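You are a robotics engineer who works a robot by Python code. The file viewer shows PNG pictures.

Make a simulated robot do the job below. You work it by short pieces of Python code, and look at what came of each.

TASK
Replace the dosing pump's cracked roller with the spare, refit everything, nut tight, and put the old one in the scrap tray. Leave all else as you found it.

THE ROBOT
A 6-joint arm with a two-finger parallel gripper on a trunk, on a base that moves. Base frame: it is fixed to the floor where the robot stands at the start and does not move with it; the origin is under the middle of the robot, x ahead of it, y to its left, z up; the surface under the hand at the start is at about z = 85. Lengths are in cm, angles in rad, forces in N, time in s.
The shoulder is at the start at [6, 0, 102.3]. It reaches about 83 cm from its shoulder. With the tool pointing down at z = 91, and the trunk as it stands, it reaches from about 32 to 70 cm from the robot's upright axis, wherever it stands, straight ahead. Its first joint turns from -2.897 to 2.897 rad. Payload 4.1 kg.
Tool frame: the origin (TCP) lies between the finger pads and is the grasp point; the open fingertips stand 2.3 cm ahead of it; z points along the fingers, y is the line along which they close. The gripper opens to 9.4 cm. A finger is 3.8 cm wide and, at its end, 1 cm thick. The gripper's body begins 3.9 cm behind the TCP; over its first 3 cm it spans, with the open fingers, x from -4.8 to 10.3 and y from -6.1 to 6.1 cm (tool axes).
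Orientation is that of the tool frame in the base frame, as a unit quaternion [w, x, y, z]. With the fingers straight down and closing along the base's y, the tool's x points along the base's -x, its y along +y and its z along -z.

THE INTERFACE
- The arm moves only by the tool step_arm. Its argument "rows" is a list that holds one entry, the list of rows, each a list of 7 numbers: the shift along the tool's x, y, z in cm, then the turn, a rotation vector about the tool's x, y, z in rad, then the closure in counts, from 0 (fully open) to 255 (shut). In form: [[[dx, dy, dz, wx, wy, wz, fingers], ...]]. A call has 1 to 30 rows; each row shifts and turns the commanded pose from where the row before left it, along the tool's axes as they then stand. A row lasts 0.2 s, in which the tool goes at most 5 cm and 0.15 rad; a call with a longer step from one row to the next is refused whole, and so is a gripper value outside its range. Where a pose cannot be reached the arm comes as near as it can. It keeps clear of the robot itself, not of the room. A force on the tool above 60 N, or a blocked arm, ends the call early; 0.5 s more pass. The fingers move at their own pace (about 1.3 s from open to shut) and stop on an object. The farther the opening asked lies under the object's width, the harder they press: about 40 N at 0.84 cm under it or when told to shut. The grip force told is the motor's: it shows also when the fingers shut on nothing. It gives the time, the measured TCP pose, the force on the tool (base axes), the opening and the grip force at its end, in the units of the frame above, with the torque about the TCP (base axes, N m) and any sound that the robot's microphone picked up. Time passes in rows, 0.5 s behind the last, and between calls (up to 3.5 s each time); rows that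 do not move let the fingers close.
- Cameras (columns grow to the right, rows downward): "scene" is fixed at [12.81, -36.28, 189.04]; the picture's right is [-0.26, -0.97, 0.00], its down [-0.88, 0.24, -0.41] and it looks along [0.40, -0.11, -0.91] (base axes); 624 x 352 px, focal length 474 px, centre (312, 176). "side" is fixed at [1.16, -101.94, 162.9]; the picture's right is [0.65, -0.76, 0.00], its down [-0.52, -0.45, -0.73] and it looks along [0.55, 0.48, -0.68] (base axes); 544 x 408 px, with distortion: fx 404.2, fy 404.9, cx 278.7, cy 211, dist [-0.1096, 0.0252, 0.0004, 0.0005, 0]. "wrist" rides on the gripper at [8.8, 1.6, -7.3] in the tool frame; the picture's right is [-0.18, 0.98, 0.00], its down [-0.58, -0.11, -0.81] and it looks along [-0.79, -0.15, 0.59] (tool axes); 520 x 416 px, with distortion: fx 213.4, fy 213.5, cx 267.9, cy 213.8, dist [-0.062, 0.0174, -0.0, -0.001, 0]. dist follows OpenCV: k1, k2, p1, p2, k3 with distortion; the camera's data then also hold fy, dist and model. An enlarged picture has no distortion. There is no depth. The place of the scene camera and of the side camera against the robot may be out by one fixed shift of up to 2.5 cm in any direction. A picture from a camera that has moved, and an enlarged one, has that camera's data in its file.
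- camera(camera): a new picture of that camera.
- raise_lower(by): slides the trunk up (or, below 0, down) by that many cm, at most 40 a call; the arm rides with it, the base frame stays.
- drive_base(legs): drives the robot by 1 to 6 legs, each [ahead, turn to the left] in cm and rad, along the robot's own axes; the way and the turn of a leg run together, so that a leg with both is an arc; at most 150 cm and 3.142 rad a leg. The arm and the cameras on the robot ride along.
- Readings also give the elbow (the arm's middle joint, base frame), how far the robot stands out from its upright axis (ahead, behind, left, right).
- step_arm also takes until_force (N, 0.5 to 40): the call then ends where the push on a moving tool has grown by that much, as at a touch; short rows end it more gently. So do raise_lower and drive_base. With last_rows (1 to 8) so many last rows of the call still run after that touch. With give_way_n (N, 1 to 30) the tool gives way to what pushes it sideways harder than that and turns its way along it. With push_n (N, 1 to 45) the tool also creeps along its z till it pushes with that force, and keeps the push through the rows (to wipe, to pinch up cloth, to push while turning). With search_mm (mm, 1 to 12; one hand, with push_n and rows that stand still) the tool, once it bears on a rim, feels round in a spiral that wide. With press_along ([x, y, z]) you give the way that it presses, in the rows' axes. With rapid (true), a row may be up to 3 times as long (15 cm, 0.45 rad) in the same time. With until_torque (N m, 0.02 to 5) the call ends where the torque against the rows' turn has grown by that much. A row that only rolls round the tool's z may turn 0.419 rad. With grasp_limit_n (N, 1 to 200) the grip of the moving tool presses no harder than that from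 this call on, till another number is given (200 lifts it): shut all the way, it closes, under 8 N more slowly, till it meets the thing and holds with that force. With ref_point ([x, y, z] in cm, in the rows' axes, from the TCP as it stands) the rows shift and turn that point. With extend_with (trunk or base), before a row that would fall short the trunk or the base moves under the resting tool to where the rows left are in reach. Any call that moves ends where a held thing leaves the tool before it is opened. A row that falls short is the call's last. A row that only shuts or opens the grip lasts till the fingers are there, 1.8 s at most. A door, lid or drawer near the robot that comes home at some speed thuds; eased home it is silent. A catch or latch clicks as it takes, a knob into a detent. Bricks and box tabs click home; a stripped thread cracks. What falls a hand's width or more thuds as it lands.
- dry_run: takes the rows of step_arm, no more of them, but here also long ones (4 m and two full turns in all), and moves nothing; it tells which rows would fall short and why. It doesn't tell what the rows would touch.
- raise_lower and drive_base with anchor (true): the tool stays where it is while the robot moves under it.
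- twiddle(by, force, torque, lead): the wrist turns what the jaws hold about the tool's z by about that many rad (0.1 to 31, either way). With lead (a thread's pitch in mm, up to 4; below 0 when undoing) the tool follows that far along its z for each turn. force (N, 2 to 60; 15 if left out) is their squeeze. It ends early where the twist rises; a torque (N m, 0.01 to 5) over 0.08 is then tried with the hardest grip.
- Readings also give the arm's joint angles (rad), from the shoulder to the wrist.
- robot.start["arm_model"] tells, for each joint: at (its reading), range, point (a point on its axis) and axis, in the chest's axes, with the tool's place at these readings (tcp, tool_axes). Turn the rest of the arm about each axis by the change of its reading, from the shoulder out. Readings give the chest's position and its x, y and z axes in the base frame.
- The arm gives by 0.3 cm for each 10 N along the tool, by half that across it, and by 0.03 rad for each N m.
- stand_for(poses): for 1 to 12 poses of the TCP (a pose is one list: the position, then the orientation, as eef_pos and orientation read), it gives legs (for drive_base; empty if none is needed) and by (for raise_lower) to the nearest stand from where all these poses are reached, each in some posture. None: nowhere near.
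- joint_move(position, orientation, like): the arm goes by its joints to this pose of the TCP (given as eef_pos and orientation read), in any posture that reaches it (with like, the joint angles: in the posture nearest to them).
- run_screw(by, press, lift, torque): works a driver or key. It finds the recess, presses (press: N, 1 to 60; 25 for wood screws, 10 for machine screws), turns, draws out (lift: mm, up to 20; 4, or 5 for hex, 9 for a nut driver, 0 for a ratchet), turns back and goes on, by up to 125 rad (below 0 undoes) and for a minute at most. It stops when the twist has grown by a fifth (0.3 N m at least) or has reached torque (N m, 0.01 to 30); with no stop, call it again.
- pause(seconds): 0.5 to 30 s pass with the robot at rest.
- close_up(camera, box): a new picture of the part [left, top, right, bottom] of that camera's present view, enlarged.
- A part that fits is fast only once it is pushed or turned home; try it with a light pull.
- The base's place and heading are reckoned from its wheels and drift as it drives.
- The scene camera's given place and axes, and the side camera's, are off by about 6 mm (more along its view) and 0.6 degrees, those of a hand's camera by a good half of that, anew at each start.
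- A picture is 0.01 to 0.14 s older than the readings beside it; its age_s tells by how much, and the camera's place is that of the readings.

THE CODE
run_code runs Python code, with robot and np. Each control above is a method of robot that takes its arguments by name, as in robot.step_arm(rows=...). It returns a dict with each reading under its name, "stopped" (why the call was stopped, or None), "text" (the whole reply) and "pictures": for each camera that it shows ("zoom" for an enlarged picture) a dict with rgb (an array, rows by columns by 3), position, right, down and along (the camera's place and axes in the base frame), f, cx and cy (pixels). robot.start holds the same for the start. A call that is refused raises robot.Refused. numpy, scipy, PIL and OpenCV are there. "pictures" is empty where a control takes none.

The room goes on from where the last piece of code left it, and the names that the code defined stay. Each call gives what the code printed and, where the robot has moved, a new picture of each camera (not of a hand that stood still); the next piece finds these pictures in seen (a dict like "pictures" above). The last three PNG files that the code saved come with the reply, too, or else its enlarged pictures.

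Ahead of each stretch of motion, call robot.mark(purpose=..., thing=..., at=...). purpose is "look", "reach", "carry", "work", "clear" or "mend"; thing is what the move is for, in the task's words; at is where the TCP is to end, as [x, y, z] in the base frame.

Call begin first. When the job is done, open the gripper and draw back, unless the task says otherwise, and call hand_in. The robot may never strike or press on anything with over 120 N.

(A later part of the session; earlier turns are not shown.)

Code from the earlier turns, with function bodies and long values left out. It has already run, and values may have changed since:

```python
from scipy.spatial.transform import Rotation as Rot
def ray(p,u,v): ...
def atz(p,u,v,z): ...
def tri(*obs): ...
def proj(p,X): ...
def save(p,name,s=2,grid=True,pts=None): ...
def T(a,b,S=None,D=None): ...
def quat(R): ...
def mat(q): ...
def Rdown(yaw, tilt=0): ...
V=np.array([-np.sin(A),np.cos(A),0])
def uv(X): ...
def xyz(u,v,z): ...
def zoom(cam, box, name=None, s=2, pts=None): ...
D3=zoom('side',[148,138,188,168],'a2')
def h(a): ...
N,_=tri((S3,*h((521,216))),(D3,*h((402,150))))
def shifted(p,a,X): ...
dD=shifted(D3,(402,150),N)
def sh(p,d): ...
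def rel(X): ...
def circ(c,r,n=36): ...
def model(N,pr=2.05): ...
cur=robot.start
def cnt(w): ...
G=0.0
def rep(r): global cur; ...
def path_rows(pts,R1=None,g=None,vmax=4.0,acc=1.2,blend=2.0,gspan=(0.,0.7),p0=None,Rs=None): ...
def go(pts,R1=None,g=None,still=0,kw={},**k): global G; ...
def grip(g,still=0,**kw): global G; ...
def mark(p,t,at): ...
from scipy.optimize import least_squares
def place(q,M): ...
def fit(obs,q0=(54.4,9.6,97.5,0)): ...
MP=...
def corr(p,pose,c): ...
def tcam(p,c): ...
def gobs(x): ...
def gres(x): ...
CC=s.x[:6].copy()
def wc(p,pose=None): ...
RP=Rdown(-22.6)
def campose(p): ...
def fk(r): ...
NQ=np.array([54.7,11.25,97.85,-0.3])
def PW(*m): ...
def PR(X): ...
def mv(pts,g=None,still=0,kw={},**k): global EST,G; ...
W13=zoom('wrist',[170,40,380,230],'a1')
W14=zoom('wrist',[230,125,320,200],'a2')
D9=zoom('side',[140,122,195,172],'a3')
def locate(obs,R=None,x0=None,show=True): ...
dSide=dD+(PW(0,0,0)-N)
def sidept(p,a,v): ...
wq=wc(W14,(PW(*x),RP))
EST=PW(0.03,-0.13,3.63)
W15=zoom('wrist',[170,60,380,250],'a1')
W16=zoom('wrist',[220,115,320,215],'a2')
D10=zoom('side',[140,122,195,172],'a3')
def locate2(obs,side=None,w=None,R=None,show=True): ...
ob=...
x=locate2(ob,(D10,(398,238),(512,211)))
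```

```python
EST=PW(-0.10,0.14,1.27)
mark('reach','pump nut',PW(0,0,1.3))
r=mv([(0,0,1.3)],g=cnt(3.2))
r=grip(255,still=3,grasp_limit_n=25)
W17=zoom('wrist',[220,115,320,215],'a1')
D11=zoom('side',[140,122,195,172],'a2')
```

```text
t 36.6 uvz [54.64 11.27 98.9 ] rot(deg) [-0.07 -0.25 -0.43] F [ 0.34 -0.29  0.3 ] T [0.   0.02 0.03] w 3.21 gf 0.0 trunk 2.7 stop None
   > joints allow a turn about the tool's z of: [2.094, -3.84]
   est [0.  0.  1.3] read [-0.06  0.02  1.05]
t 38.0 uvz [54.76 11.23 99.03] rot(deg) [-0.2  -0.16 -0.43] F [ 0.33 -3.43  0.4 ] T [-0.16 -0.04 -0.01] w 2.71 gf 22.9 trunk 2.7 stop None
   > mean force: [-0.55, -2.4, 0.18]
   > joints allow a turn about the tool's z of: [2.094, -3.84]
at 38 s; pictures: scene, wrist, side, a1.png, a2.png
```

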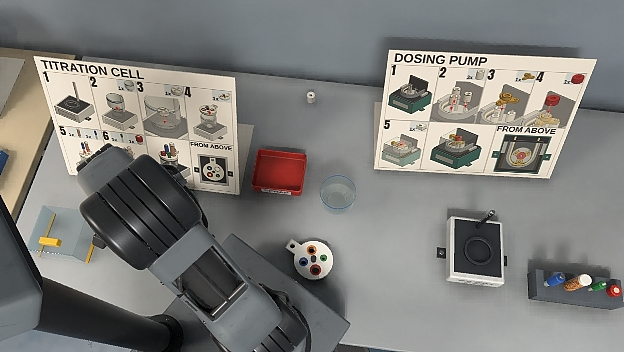

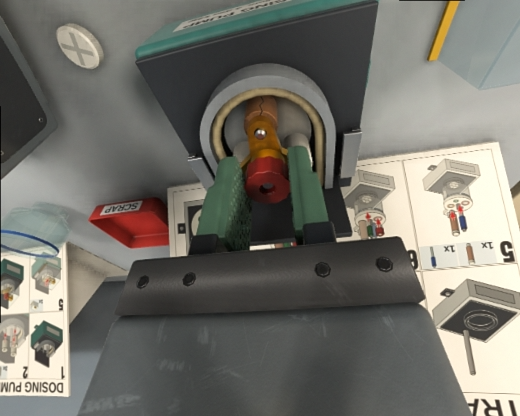

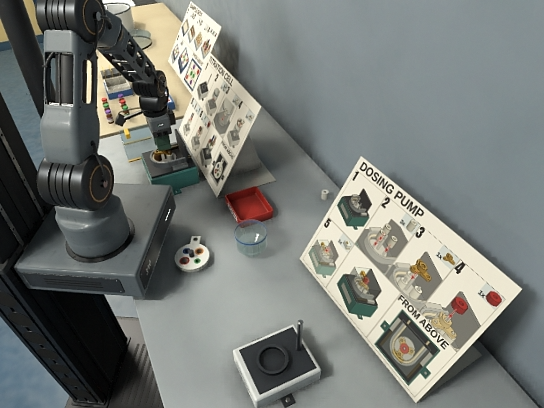

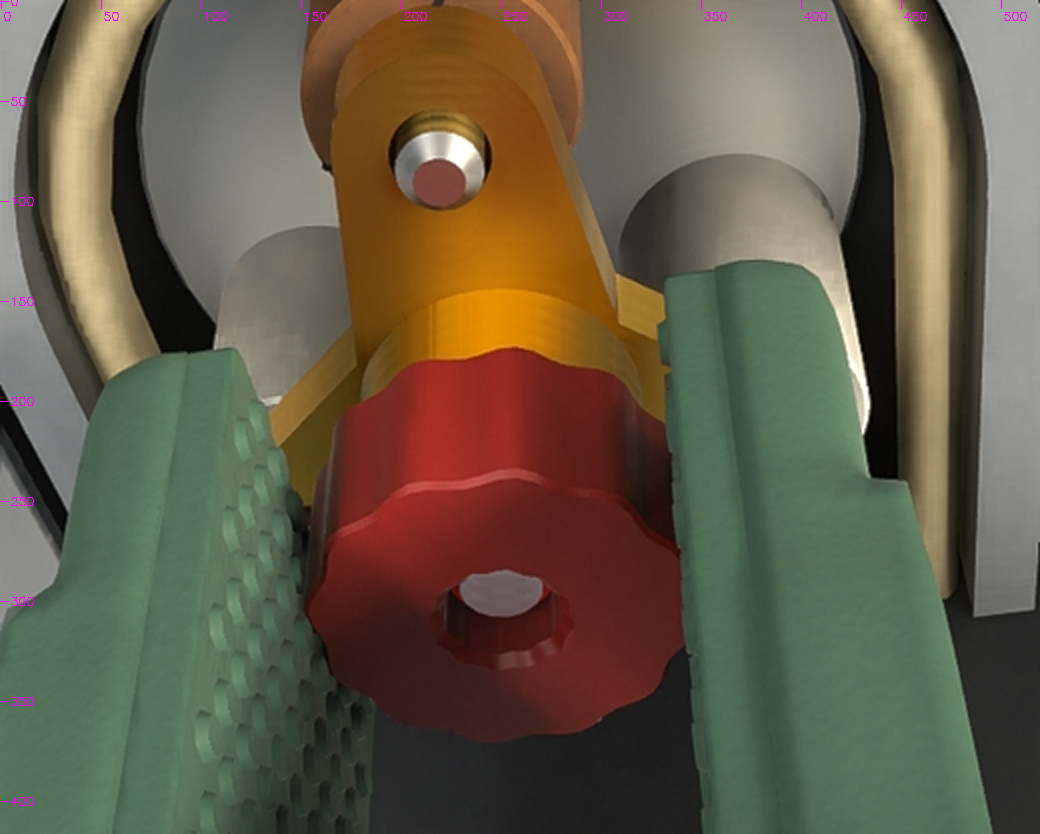

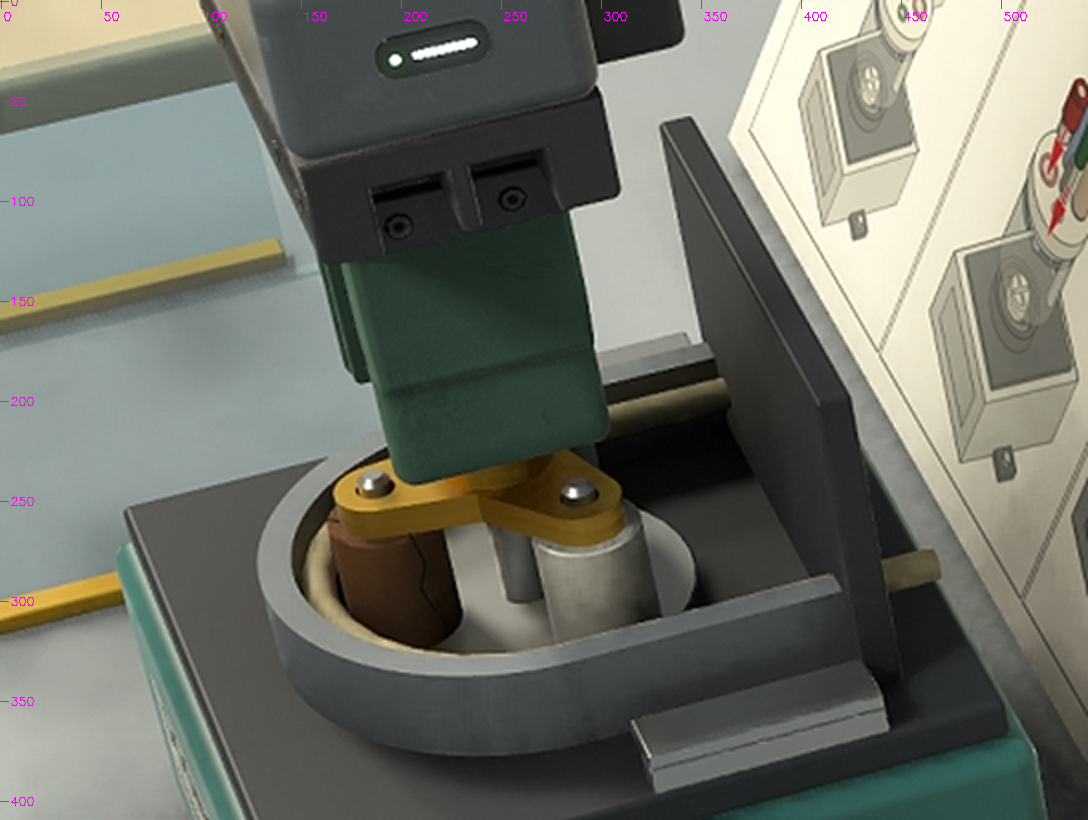

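```python
x=locate2([(W17,MP['nut'],(503,616)),(W17,MP['pinF'],(439,183))],(D11,(398,226),(512,199)))
mark('work','pump nut',PW(0,0,1.5))
r=rep(robot.twiddle(by=-6.283,force=25,torque=1.5,lead=-2)); print(PR(r['eef_pos']),r['joint angles'])
W18=zoom('wrist',[220,115,320,215],'a1')
D12=zoom('side',[140,122,195,172],'a2')
```

```text
TCP rel [-0.048 -0.003  1.251] res [-0.2  1.1  0.4 -0.8 -0.1 -0.4  0.  -0.6]
t 50.6 uvz [54.78 11.29 99.2 ] rot(deg) [  0.28  -0.49 179.7 ] F [ 0.06 -0.41  0.6 ] T [ 0.   -0.01  0.  ] w 4.24 gf 0.0 trunk 2.7 stop None
   > mean force: [-0.43, -0.02, -1.48]
   > fingers rolled: -6.283
   > strokes: 3
[0.08 0.04 1.35] [-1.438, 0.346, 0.0, 2.138, 0.007, 0.654, -2.222]
at 51 s; pictures: scene, wrist, side, a1.png, a2.png
```

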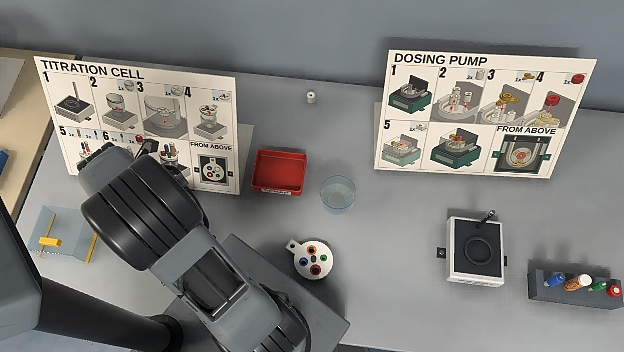

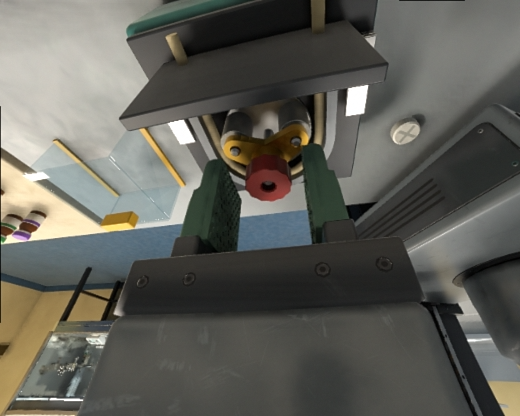

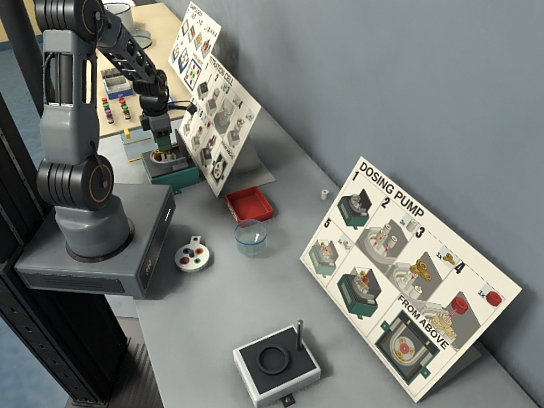

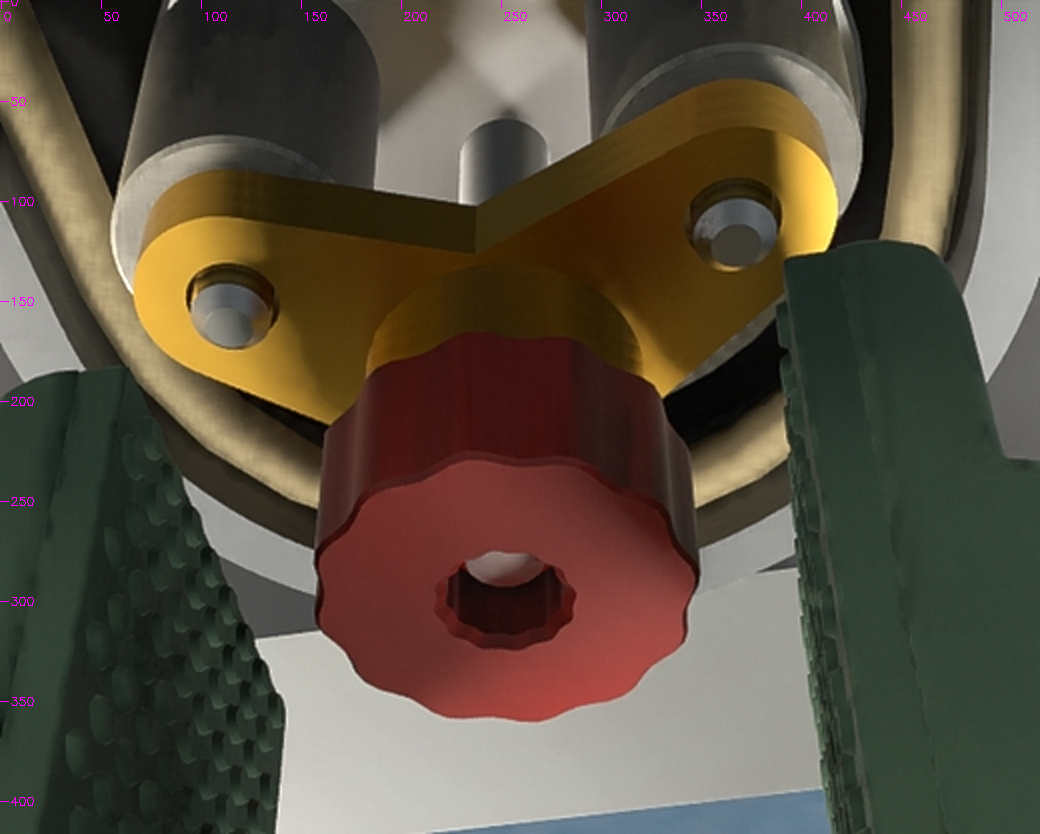

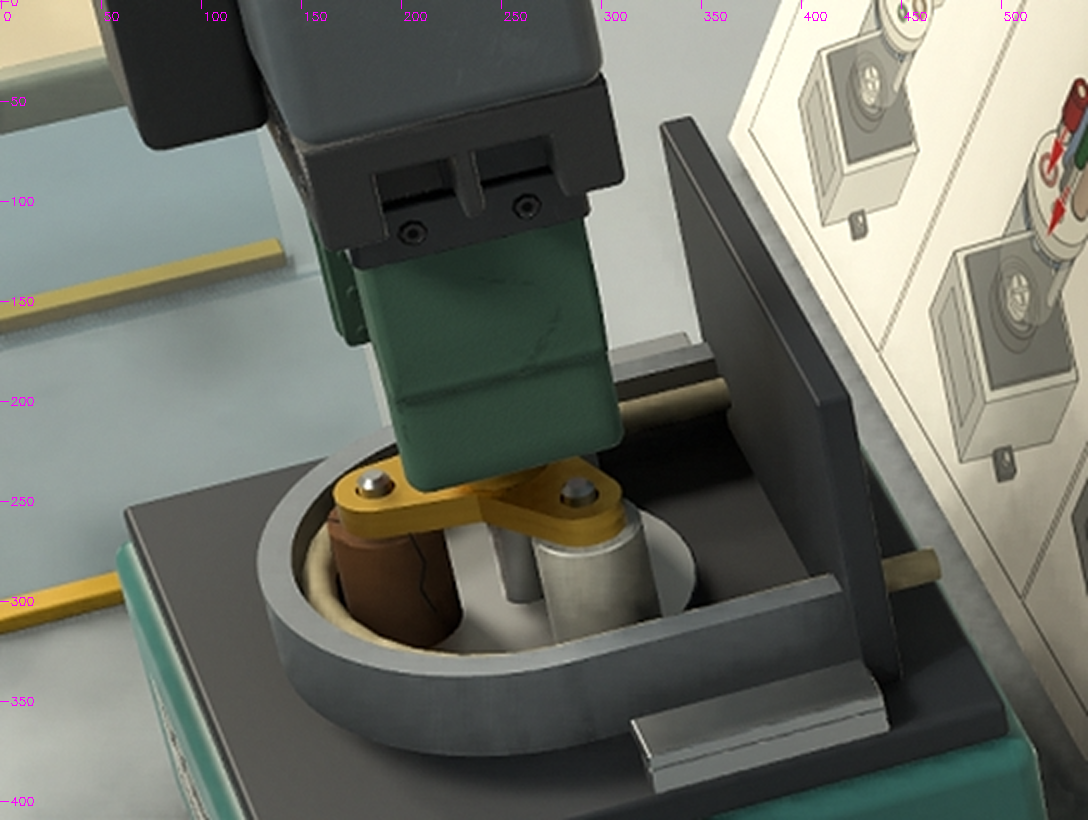

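```python
Rn=mat(cur['orientation'])
ob=[(W18,MP['pinL'],(234,328)),(W18,MP['pinR'],(736,246)),(W18,MP['shaft'],(504,562))]
def locate2(obs,side=None,w=None,R=None,show=True):
    R=RP if R is None else R; w=cur['gripper_width'] if w is None else w
    sg=1 if R[:,1]@V>0 else -1
    def f(x):
        r=[(proj(wc(p,(PW(*x),R)),PW(*m))[0]-np.array(h(a)))/p['f']*1000/2.0 for p,m,a in obs]
        if side:
            p,a,b=side
            for sx,px in ((1,a),(-1,b)):
                e=(proj(sh(p,dSide),PW(*x)+R@np.array([sx*sg,-sg*(w/2+1.35),-3.24]))[0]-np.array(h(px)))/p['f']*115
                r.append(e/np.array([.03,.08]))
        return np.concatenate(r)
    s=least_squares(f,PR(EST))
    if show: print('TCP rel',s.x.round(3),'res',s.fun.round(1))
    return s.x
x=locate2(ob,(D12,(412,233),(527,206)),R=Rn)
def zon(p,x,R,a,uvc=(0,0)):
    s=least_squares(lambda z: proj(wc(p,(PW(*x),R)),PW(*uvc,z[0]))[0]-np.array(h(a)),[0.]); return s.x[0].round(3),s.fun.round(1)
print('nut top',zon(W18,x,Rn,(505,598)),'shaft far edge',zon(W18,x,Rn,(505,586),(-.3,0)))
x0=(-0.048,-0.003,1.251)
print('before',zon(W17,x0,RP,(503,616)),zon(W17,x0,RP,(502,616),(.3,0)))
print(cur['text'])
```

```text
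TCP rel [0.046 0.024 1.487] res [-1.   0.2  0.3  0.5  0.5 -0.8  0.1  0.  -0.  -0.1]
nut top (np.float64(0.036), array([0.4, 0. ])) shaft far edge (np.float64(-0.365), array([ 4.2, -0. ]))
before (np.float64(-0.035), array([-0.4,  0. ])) (np.float64(-0.312), array([ 3.9, -0. ]))
time_s: 50.6
eef_pos: [54.97, -10.34, 99.2]
orientation: [-0.003, 0.981, -0.196, -0.001]
wrist_force: [-0.1, -0.4, 0.6]
mean force: [-0.43, -0.02, -1.48]
ft_torque: [0.0, -0.01, 0.0]
gripper_width: 4.24
grasp_force: 0.0
joint angles: [-1.438, 0.346, 0.0, 2.138, 0.007, 0.654, -2.222]
elbow: [34.61, -22.46, 141.49]
trunk travel left (down, up): [-56.3, 2.7]
robot x, y, heading: [19.18, -24.7, -0.905]
stands out: [26.3, 26.2, 42.7, 26.8]
chest position: [19.04, -24.54, 113.19]
chest axes: [[0.6149, -0.7886, 0.0], [0.7886, 0.6149, -0.0002], [0.0001, 0.0001, 1.0]]
fingers rolled: -6.283
strokes: 3
at 51 s; pictures: none, as the robot has not moved
```

```python
mark('work','pump nut',PW(0,0,2.1))
r=rep(robot.twiddle(by=-31,force=20,torque=1.0,lead=-1.25)); print(PR(r['eef_pos']),r['joint angles'])
W19=zoom('wrist',[210,105,330,225],'a1')
D13=zoom('side',[140,122,195,172],'a2')
```

```text
t 97.2 uvz [ 54.76  11.07 100.15] rot(deg) [  -0.51    0.07 -159.76] F [ 0.27 -0.65 -1.  ] T [-0.01 -0.01  0.  ] w 2.64 gf 17.8 trunk 2.7 stop it has come off its thread and is still held
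   > fingers rolled: -19.199
   > strokes: 7
   > stopped: it has come off its thread and is still held
[ 0.06 -0.18  2.3 ] [-1.438, 0.323, 0.0, 2.136, 0.007, 0.682, -2.581]
at 97 s; pictures: scene, wrist, side, a1.png, a2.png
```

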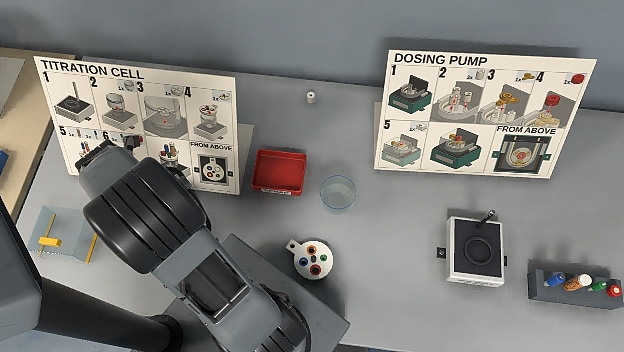

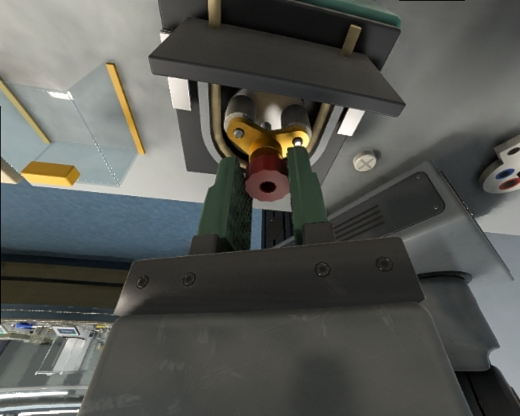

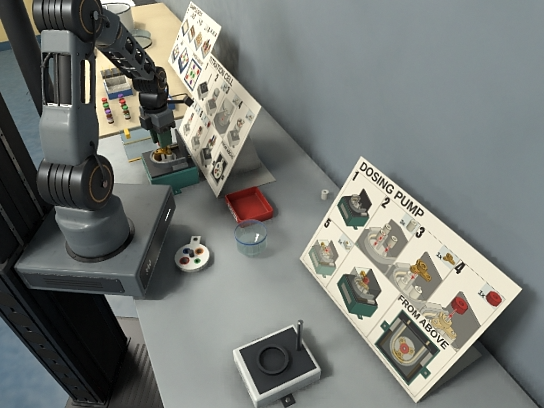

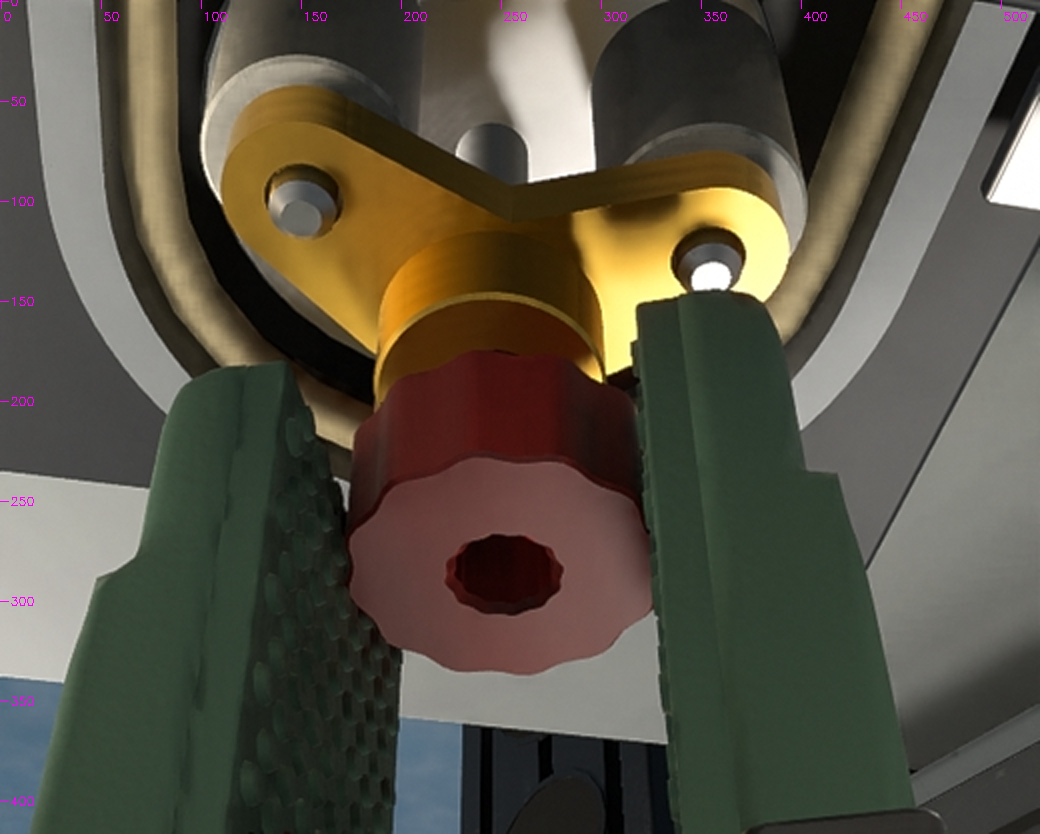

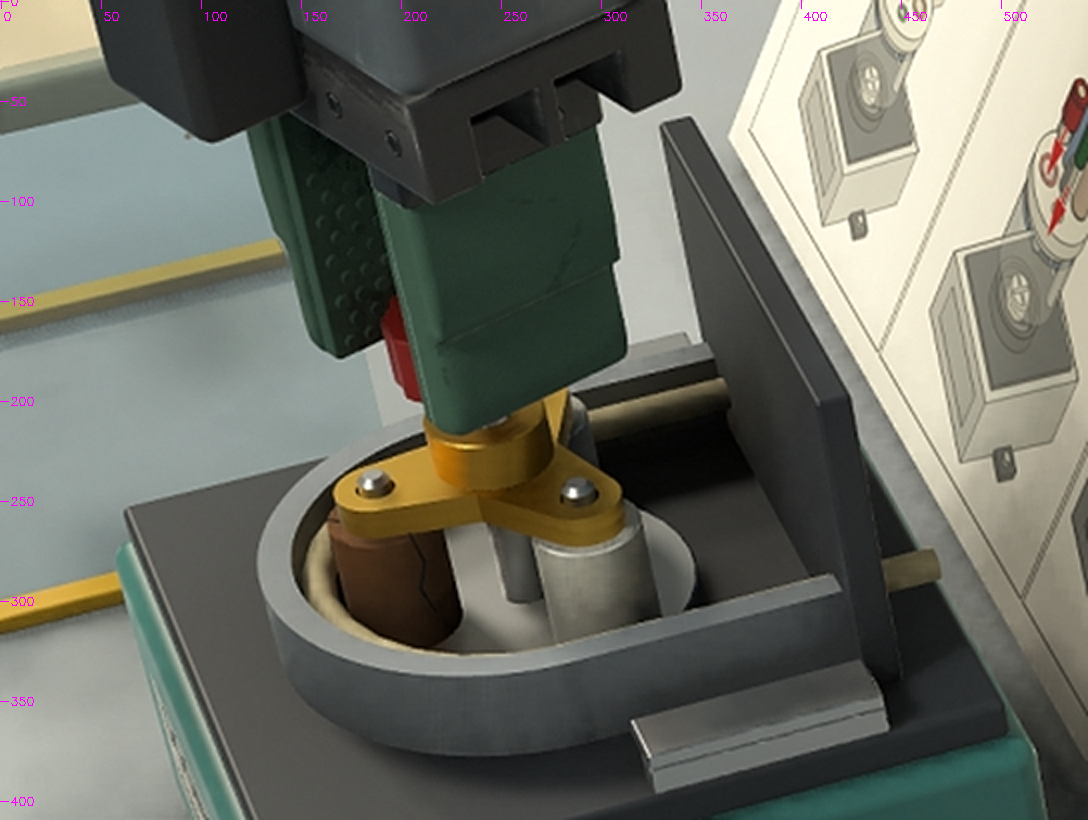

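```python
Rn=mat(cur['orientation']); print('tool z',uv(Rn[:,2]*57.3))
x=locate2([(W19,MP['pinL'],(300,219)),(W19,MP['pinR'],(710,277))],R=Rn)
def inhand(p,a,y=0):
    o,d=ray(tcam(p,CC),*h(a)); return (o+d*(0-o[0])/d[0]).round(3)
print('nut top in hand if x=0',inhand(W19,(505,573)))
def turn_rows(pts,p0,Rs,R1,turn,g=None,n=None,blend=3.0,gspan=(0.,.7),ramp=3):
    # roll by 'turn' about the tool z (the long way allowed) while following pts
    dense=path_rows(pts,Rs,p0=p0,Rs=Rs,vmax=.1,acc=.1,blend=blend)
    Q=np.vstack([p0,p0+np.cumsum(np.array(dense)[:,:3]@Rs.T,0)]); s=np.linspace(0,1,len(Q))
    rest=Rot.from_matrix(R1@(Rs@Rot.from_rotvec([0,0,turn]).as_matrix()).T).as_rotvec()
    v=np.minimum(ramp,np.minimum(np.arange(1,n+1),np.arange(n,0,-1))); f=np.cumsum(v)/v.sum()
    rows=[];p=p0;R=Rs;g1=G if g is None else g
    for k in f:
        pn=np.array([np.interp(k,s,Q[:,j]) for j in range(3)]); Rk=Rot.from_rotvec(rest*k).as_matrix()@Rs@Rot.from_rotvec([0,0,turn*k]).as_matrix()
        rows.append([float(a) for a in np.r_[R.T@(pn-p),Rot.from_matrix(R.T@Rk).as_rotvec(),G+(g1-G)*np.clip((k-gspan[0])/(gspan[1]-gspan[0]),0,1)]]);p,R=pn,Rk
    return rows
G=255.
rows=turn_rows([PW(0,-.1,5),PW(-13,5,4),PW(-13,5,-9.2)],PW(0.03,-.08,2.4),Rn,RP,np.radians(200.5),n=26,blend=5)
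print(np.abs(np.array(rows)).max(0),robot.dry_run(rows=[rows])['text'])
mark('carry','pump nut',PW(-13,5,-10))
r=rep(robot.step_arm(rows=[rows],grasp_limit_n=20)); EST=PW(-13,5,-9.2); print(PR(r['eef_pos']),r['joint angles'])
if r['stopped'] is None: r=mv([(-13,5,-10.6)],vmax=.15,acc=.15,kw=dict(until_force=3))
W20=zoom('wrist',[210,105,330,225],'a1')
```

```text
tool z [ -0.36  -0.02 -57.3 ]
TCP rel [ 0.    -0.132  2.329] res [ 0.1 -0.3 -0.1  0.4]
nut top in hand if x=0 [0.    0.013 1.376]
[  1.13    0.793   1.132   0.      0.      0.146 255.   ] would fall short: row 17 (row 17: the arm would meet the robot's body; short by 0.5 cm and 0.052 rad; the last pose is in reach with the trunk moved by -10.0 cm; with extend_with the robot looks for a place from which the rows are in reach)
t 101.7 uvz [41.85 16.36 95.02] rot(deg) [ 0.3 -0.3 46.9] F [ 0.23 -1.09 -0.2 ] T [ 0.05 -0.01  0.  ] w 2.64 gf 18.4 trunk 2.7 stop None
   > out of reach, approached as far as the arm can: row 20 (row 20: the arm would meet the robot's body; short by 0.7 cm and 0.105 rad)
   > joints allow a turn about the tool's z of: [2.443, 0.0]
[-12.88   5.05  -2.83] [-1.819, 0.431, 0.0, 2.189, 0.002, 0.515, 0.48]
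t 104.1 uvz [41.96 16.52 93.67] rot(deg) [ 0.12  0.02 46.9 ] F [-0.06  0.41  0.6 ] T [ 0.   -0.01 -0.02] w 2.64 gf 18.1 trunk 2.7 stop None
   > joints allow a turn about the tool's z of: [2.443, -3.491]
   est [-13.    5.  -10.6] read [-12.77   5.2   -4.18]
at 104 s; pictures: scene, wrist, side, a1.png
```

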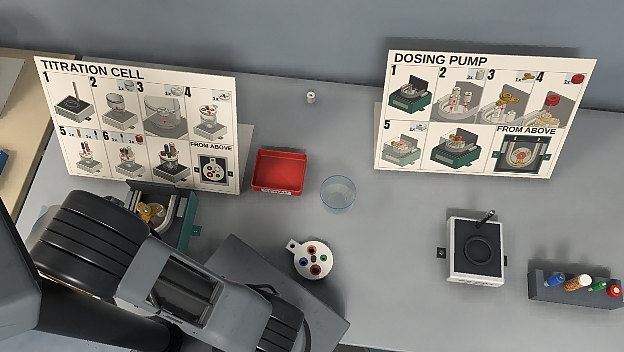

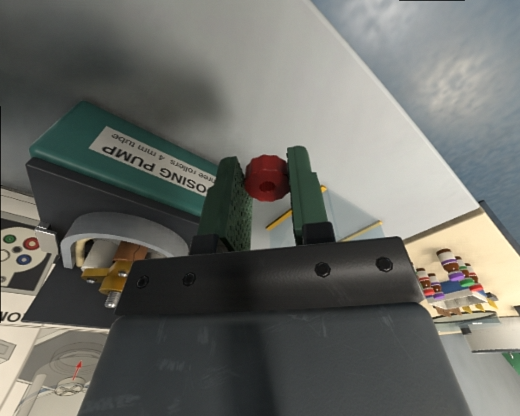

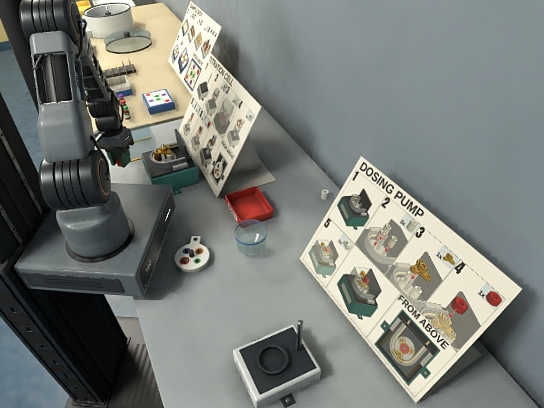

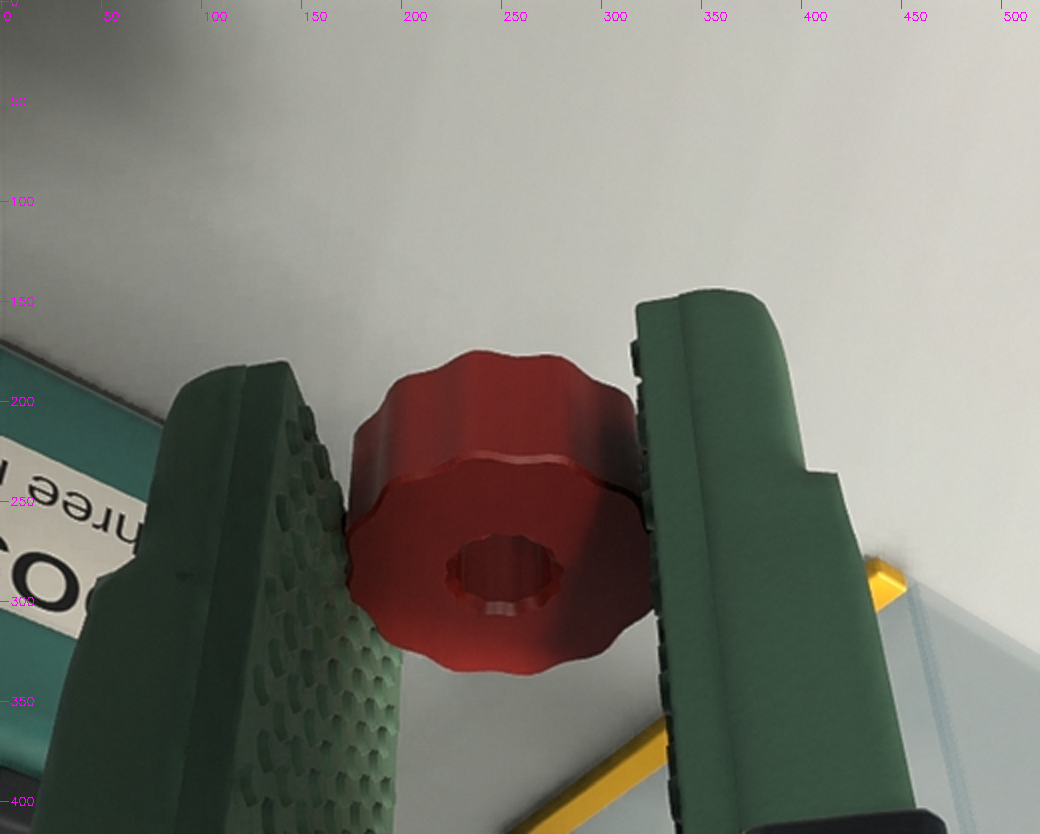

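```python
Rn=mat(cur['orientation']); p0=np.array(cur['eef_pos'])
for e in [(-13,5),(-13,6.5),(-12.5,7)]:
    rows=path_rows([PW(*e,-9.3)],RP,p0=p0,Rs=Rn); print(e,len(rows),robot.dry_run(rows=[rows])['text'])
def dry(pts,R=None):
    R=RP if R is None else R
    Rn=mat(cur['orientation']); p=np.array(cur['eef_pos']); rows=[]
    for q in pts:
        q=PW(*q); rows.append([float(a) for a in np.r_[Rn.T@(q-p),Rot.from_matrix(Rn.T@R).as_rotvec(),G]]); p=q; Rn=R
    return robot.dry_run(rows=[rows])['text']
for e in [(-13,-2.5),(-12.5,-1),(-12.5,0),(5,16)]:
    print(e,dry([(-13,7,6),(0,0,6),(*e,4),(*e,-9.5)]))
print(dry([(-13,7,6),(-2.5,0,5),(2,-18,8),(17,-27,4),(17,-27,-9),(17,-27,-3),(39,-29,-3),(39,-29,-9.3)]))
```

```text
(-13, 5) 9 would fall short: row 7 (row 7: the arm would meet the robot's body; short by 0.4 cm and 0.07 rad; the last pose is in reach with the trunk moved by -10.0 cm; with extend_with the robot looks for a place from which the rows are in reach)
(-13, 6.5) 9 would fall short: row 3, 4, 5, 6, 7, 8 (row 3: the arm would meet the robot's body; short by 0.8 cm and 0.105 rad; the last pose is in reach with the trunk moved by -15.0 cm; with extend_with the robot looks for a place from which the rows are in reach)
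(-12.5, 7) 9 would fall short: row 3, 6, 7, 8 (row 3: the arm would meet the robot's body; short by 0.4 cm and 0.052 rad; the last pose is in reach with the trunk moved by -15.0 cm; with extend_with the robot looks for a place from which the rows are in reach)
(-13, -2.5) would fall short: row 1 (row 1: the arm would meet the robot's body; short by 9.5 cm and 0.75 rad; another posture of the arm reaches the last pose; with extend_with the robot looks for a place from which the rows are in reach)
(-12.5, -1) would fall short: row 1 (row 1: the arm would meet the robot's body; short by 9.5 cm and 0.75 rad; another posture of the arm reaches the last pose; with extend_with the robot looks for a place from which the rows are in reach)
(-12.5, 0) would fall short: row 1 (row 1: the arm would meet the robot's body; short by 9.5 cm and 0.75 rad; another posture of the arm reaches the last pose; with extend_with the robot looks for a place from which the rows are in reach)
(5, 16) would fall short: row 1 (row 1: the arm would meet the robot's body; short by 9.5 cm and 0.75 rad; another posture of the arm reaches the last pose; with extend_with the robot looks for a place from which the rows are in reach)
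would fall short: row 1 (row 1: the arm would meet the robot's body; short by 9.5 cm and 0.75 rad; another posture of the arm reaches the last pose; with extend_with the robot looks for a place from which the rows are in reach)
at 104 s; pictures: scene, wrist, side
```

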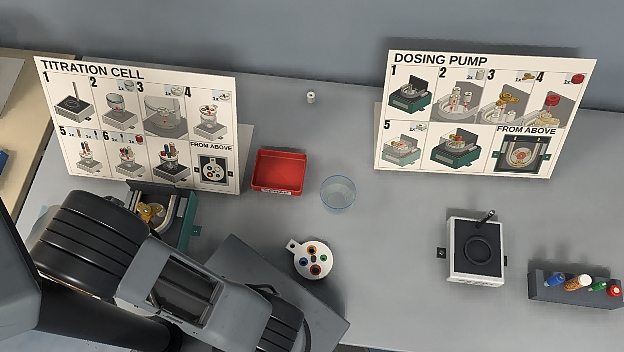

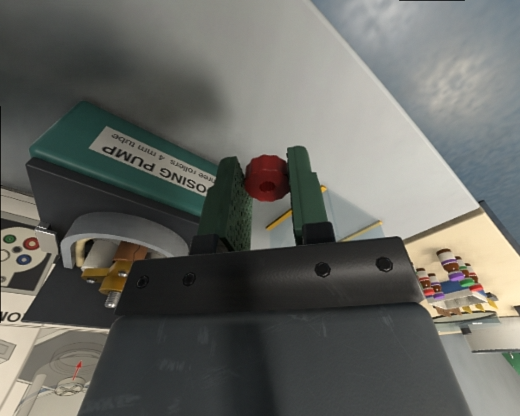

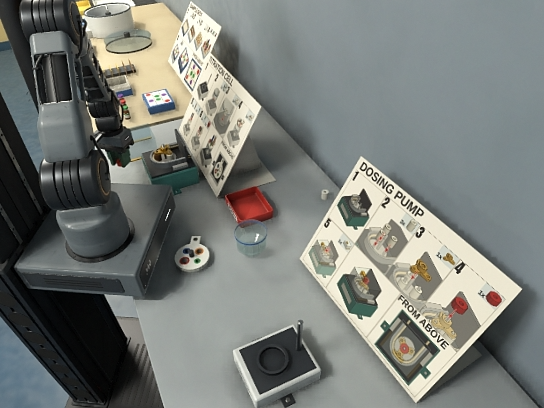

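```python
S6=zoom('scene',[0,170,330,352],'a1')
D14=zoom('side',[0,0,200,260],'a2')
Rn=mat(cur['orientation'])
print(dry([(-12.8,5.2,-10.5)],Rn))
print(dry([(-12.8,5.2,-10.5),(-12.8,5.2,5),(0,0,5)],Rn))
```

```text
every row is in reach
would fall short: row 2 (row 2: the arm would meet the robot's body; short by 13.2 cm and 0.0 rad; another posture of the arm reaches the last pose; with extend_with the robot looks for a place from which the rows are in reach)
at 104 s; pictures: scene, wrist, side, a1.png, a2.png
```

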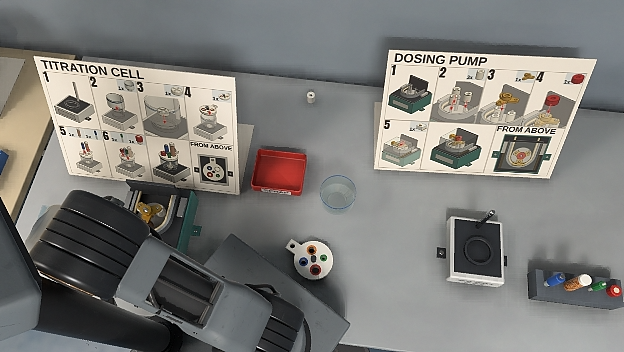

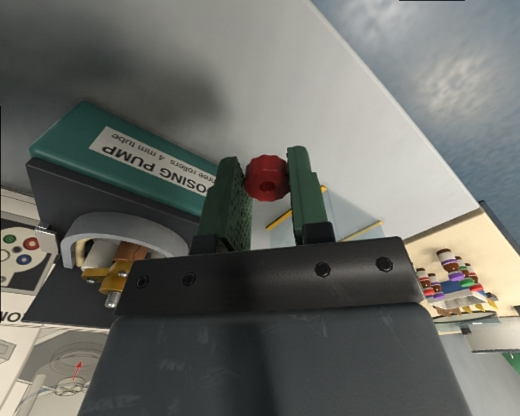

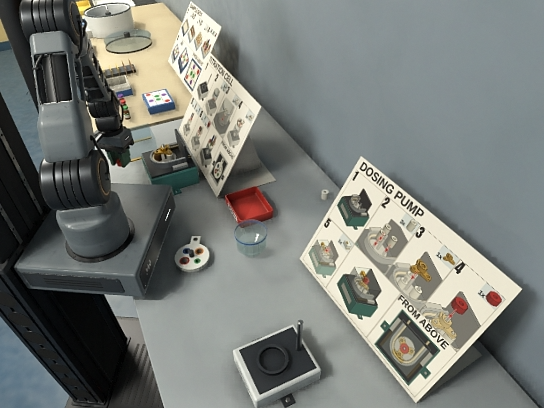

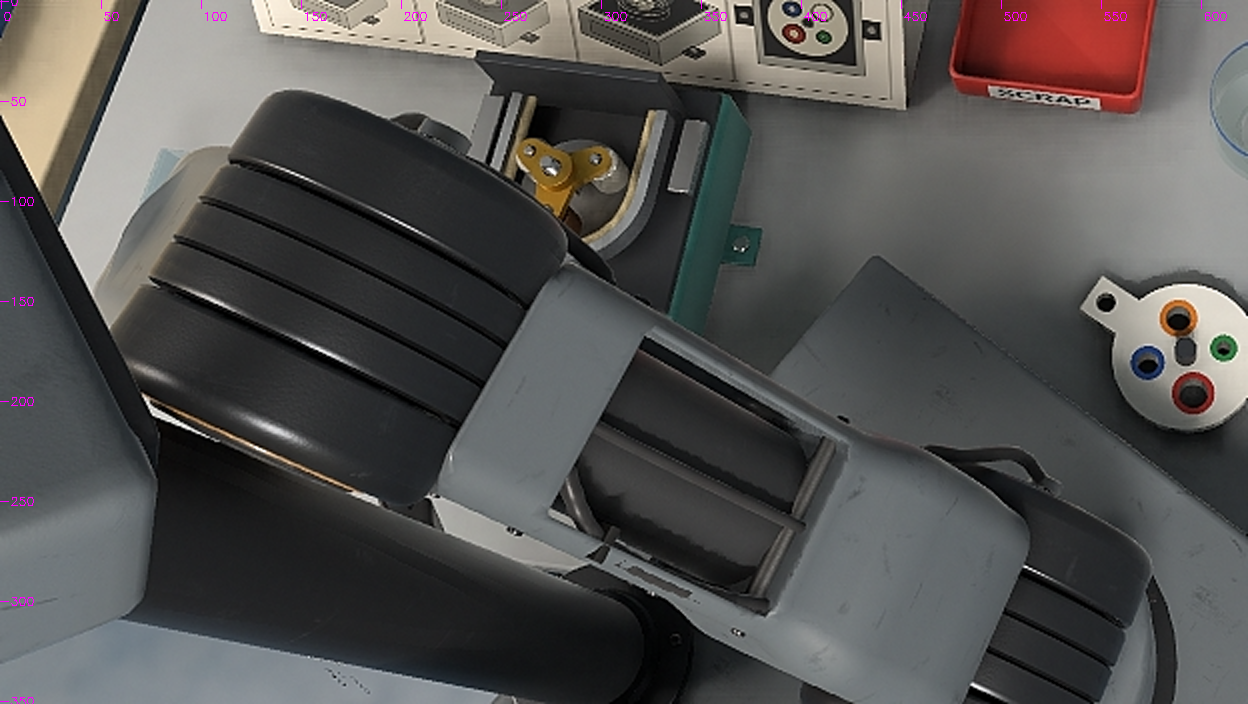

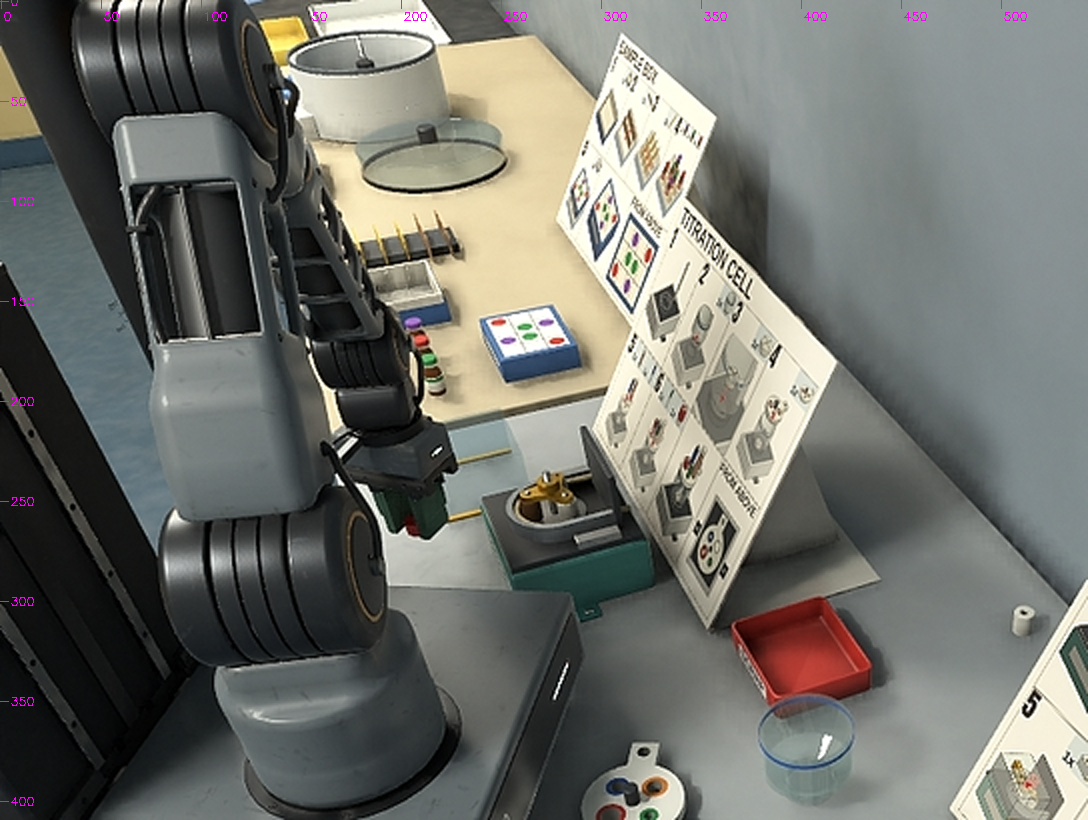

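```python
Rn=mat(cur['orientation']); p0=np.array(cur['eef_pos'])
for e in [(-12.5,3.5),(-12.3,2.5),(-12,1.5),(-12,0)]:
    rows=path_rows([PW(*e,-6.5),PW(*e,-9.3)],RP,p0=p0,Rs=Rn); print(e,len(rows),robot.dry_run(rows=[rows])['text'])
    print('   up',dry([(*e,-6.5),(*e,-10.4),(*e,5),(0,0,5)]))
for e in [(-12,-5),(-12,-4),(-12,-3),(4,15)]:
    print(e,dry([(-12,1.5,-7),(-12,1.5,5),(0,0,5),(*e,4),(*e,-9.7)]))
print(dry([(-12,1.5,-7),(-12,1.5,5),(-2.5,0,5),(2,-18,8),(17,-27,4),(17,-27,-9),(17,-27,-3),(39,-29,-3),(39,-29,-9.3)]))
```

```text
(-12.5, 3.5) 9 every row is in reach
   up every row is in reach
(-12.3, 2.5) 9 every row is in reach
   up every row is in reach
(-12, 1.5) 9 every row is in reach
   up every row is in reach
(-12, 0) 9 every row is in reach
   up every row is in reach
(-12, -5) every row is in reach
(-12, -4) every row is in reach
(-12, -3) every row is in reach
(4, 15) every row is in reach
every row is in reach
at 104 s; pictures: scene, wrist, side
```

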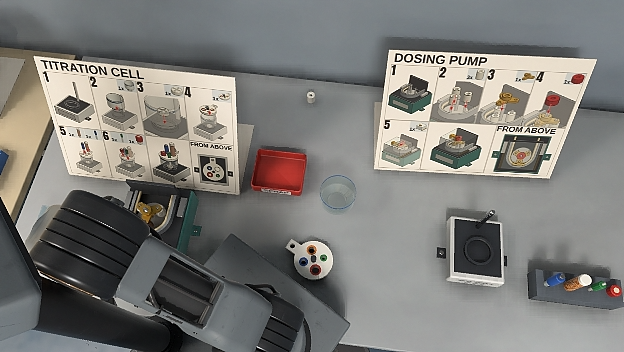

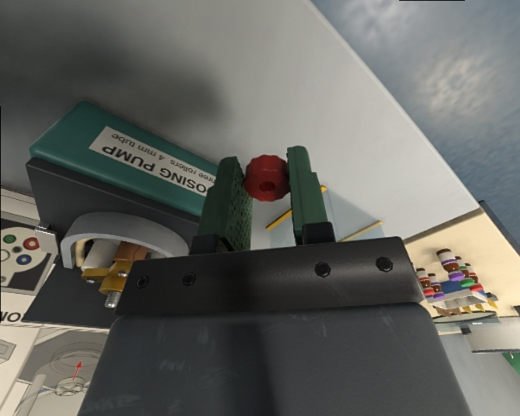

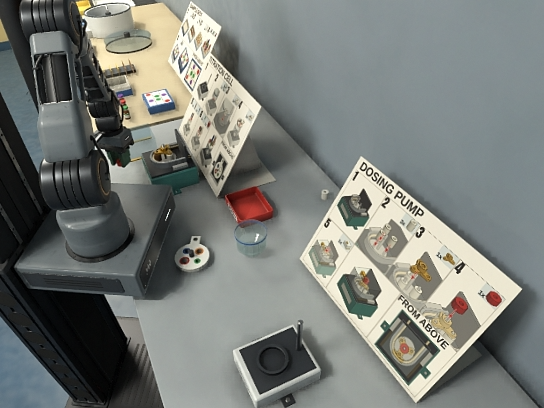

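```python
def run(rows,**kw):
    global G
    assert len(rows)<=30,len(rows)
    t=robot.dry_run(rows=[rows])['text']; assert t.startswith('every row'),t
    r=robot.step_arm(rows=[rows],**kw); G=rows[-1][6]; rep(r)
    assert 'out of reach' not in r['text']
    return r
def mv(pts,g=None,still=0,kw={},**k):
    global EST
    pts=[PW(*p) for p in pts]
    rows=path_rows(pts,RP,g,p0=EST,Rs=RP,**k); rows+=[[0,0,0,0,0,0,rows[-1][6]]]*still
    r=run(rows,**kw)
    EST=pts[-1] if r['stopped'] is None else np.array(r['eef_pos'])
    print('   est',PR(EST),'read',PR(r['eef_pos']))
    assert r['stopped'] is None or 'until_force' in kw
    return r
mark('carry','pump nut',PW(-12.3,2.7,-10))
r=run(path_rows([PW(-12.3,2.7,-6.5),PW(-12.3,2.7,-9.3)],RP,p0=p0,Rs=Rn)); EST=PW(-12.3,2.7,-9.3); print(PR(r['eef_pos']))
assert r['stopped'] is None
r=mv([(-12.3,2.7,-10.6)],vmax=.15,acc=.15,kw=dict(until_force=3))
W20=zoom('wrist',[210,105,330,225],'a1')
```

```text
t 106.3 uvz [42.51 14.03 88.78] rot(deg) [ 0.    0.   -0.43] F [-0.27  0.65 -0.3 ] T [-0.03  0.01 -0.03] w 2.64 gf 18.2 trunk 2.7 stop None
   > joints allow a turn about the tool's z of: [1.745, -4.189]
[-12.21   2.71  -9.07]
t 108.4 uvz [42.55 13.95 87.63] rot(deg) [-0.13  0.09 -0.3 ] F [-0.39  0.16  0.6 ] T [ 0.01 -0.01 -0.03] w 2.64 gf 17.9 trunk 2.7 stop stopped in row 8: the force on the tool changed by as much as was asked; the commanded pose now lies on the row's line, as far along as the tool got
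   > joints allow a turn about the tool's z of: [1.745, -4.189]
   > stopped in row 8: the force on the tool changed by as much as was asked; the commanded pose now lies on the row's line, as far along as the tool got
   est [-12.16   2.64 -10.22] read [-12.16   2.64 -10.22]
at 108 s; pictures: scene, wrist, side, a1.png
```

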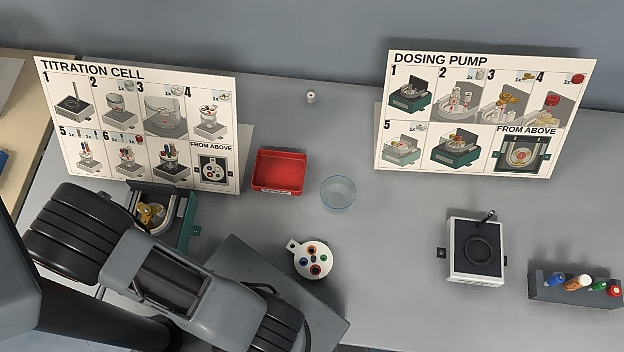

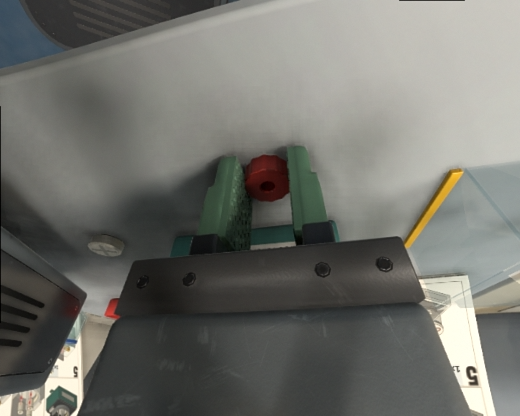

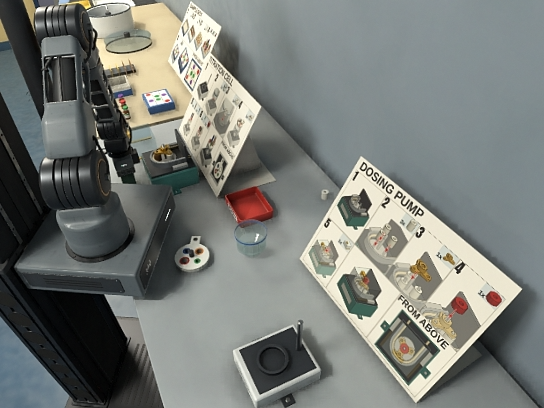

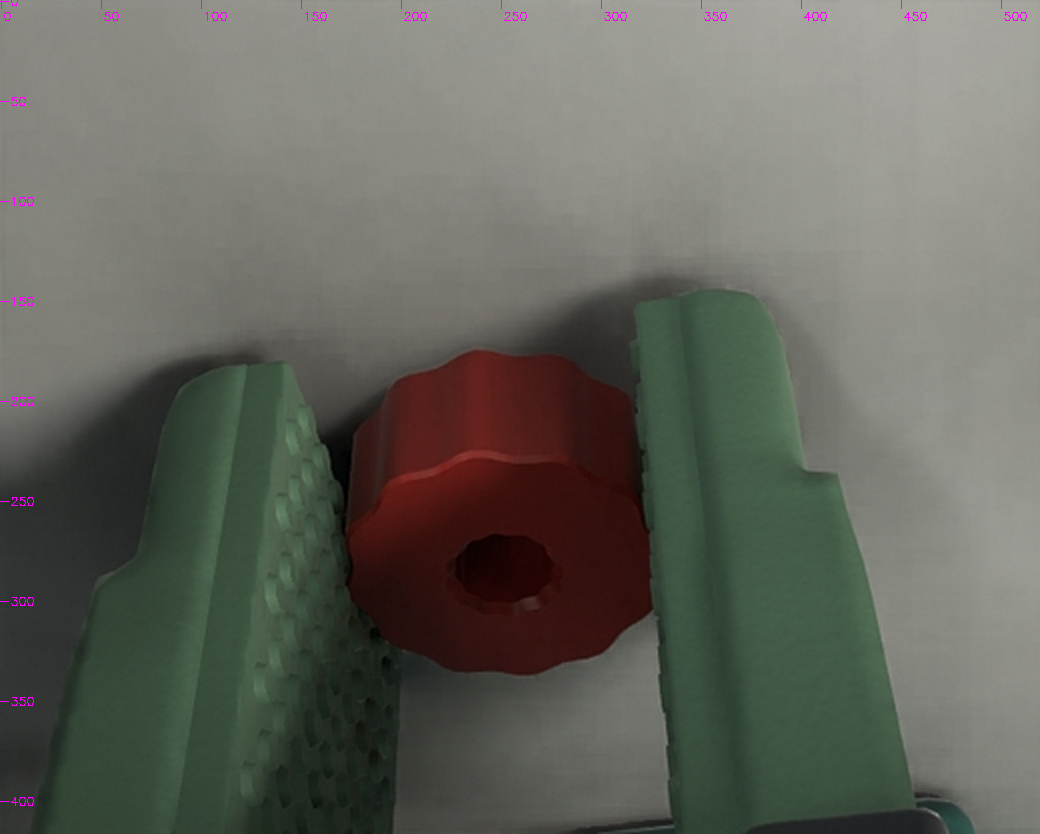

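```python
EST=PW(-12.2,2.68,-10.12); nut_park=dict(cur)
mark('clear','pump nut',PW(-12.2,2.68,-5))
r=grip(cnt(3.9))
W21=zoom('wrist',[210,105,330,225])
mark('reach','pump spider',PW(0,0,1.7))
r=mv([(-12.2,2.68,4.2),(0,0,4.2),(0,0,1.7)],g=cnt(3.2),gspan=(.3,.8),blend=4,acc=.8,still=1)
W22=zoom('wrist',[220,110,320,210],'a1')
D15=zoom('side',[140,122,195,172],'a2')
save(W21,'a3')
```

```text
t 109.1 uvz [42.38 13.94 87.76] rot(deg) [-0.11 -0.02 -0.3 ] F [0.38 0.91 0.3 ] T [-0.02  0.01 -0.02] w 3.96 gf 0.1 trunk 2.7 stop None
   > mean force: [-0.04, 0.1, 0.28]
   > joints allow a turn about the tool's z of: [1.745, -4.189]
t 111.7 uvz [54.45 11.25 99.84] rot(deg) [ 0.16 -0.2  -0.3 ] F [ 0.86 -0.51 -0.2 ] T [-0.03 -0.05 -0.01] w 3.36 gf 0.1 trunk 2.7 stop None
   > joints allow a turn about the tool's z of: [2.094, -3.84]
   est [0.  0.  1.7] read [-0.25  0.    1.99]
at 112 s; pictures: scene, wrist, side, a1.png, a2.png, a3.png
```

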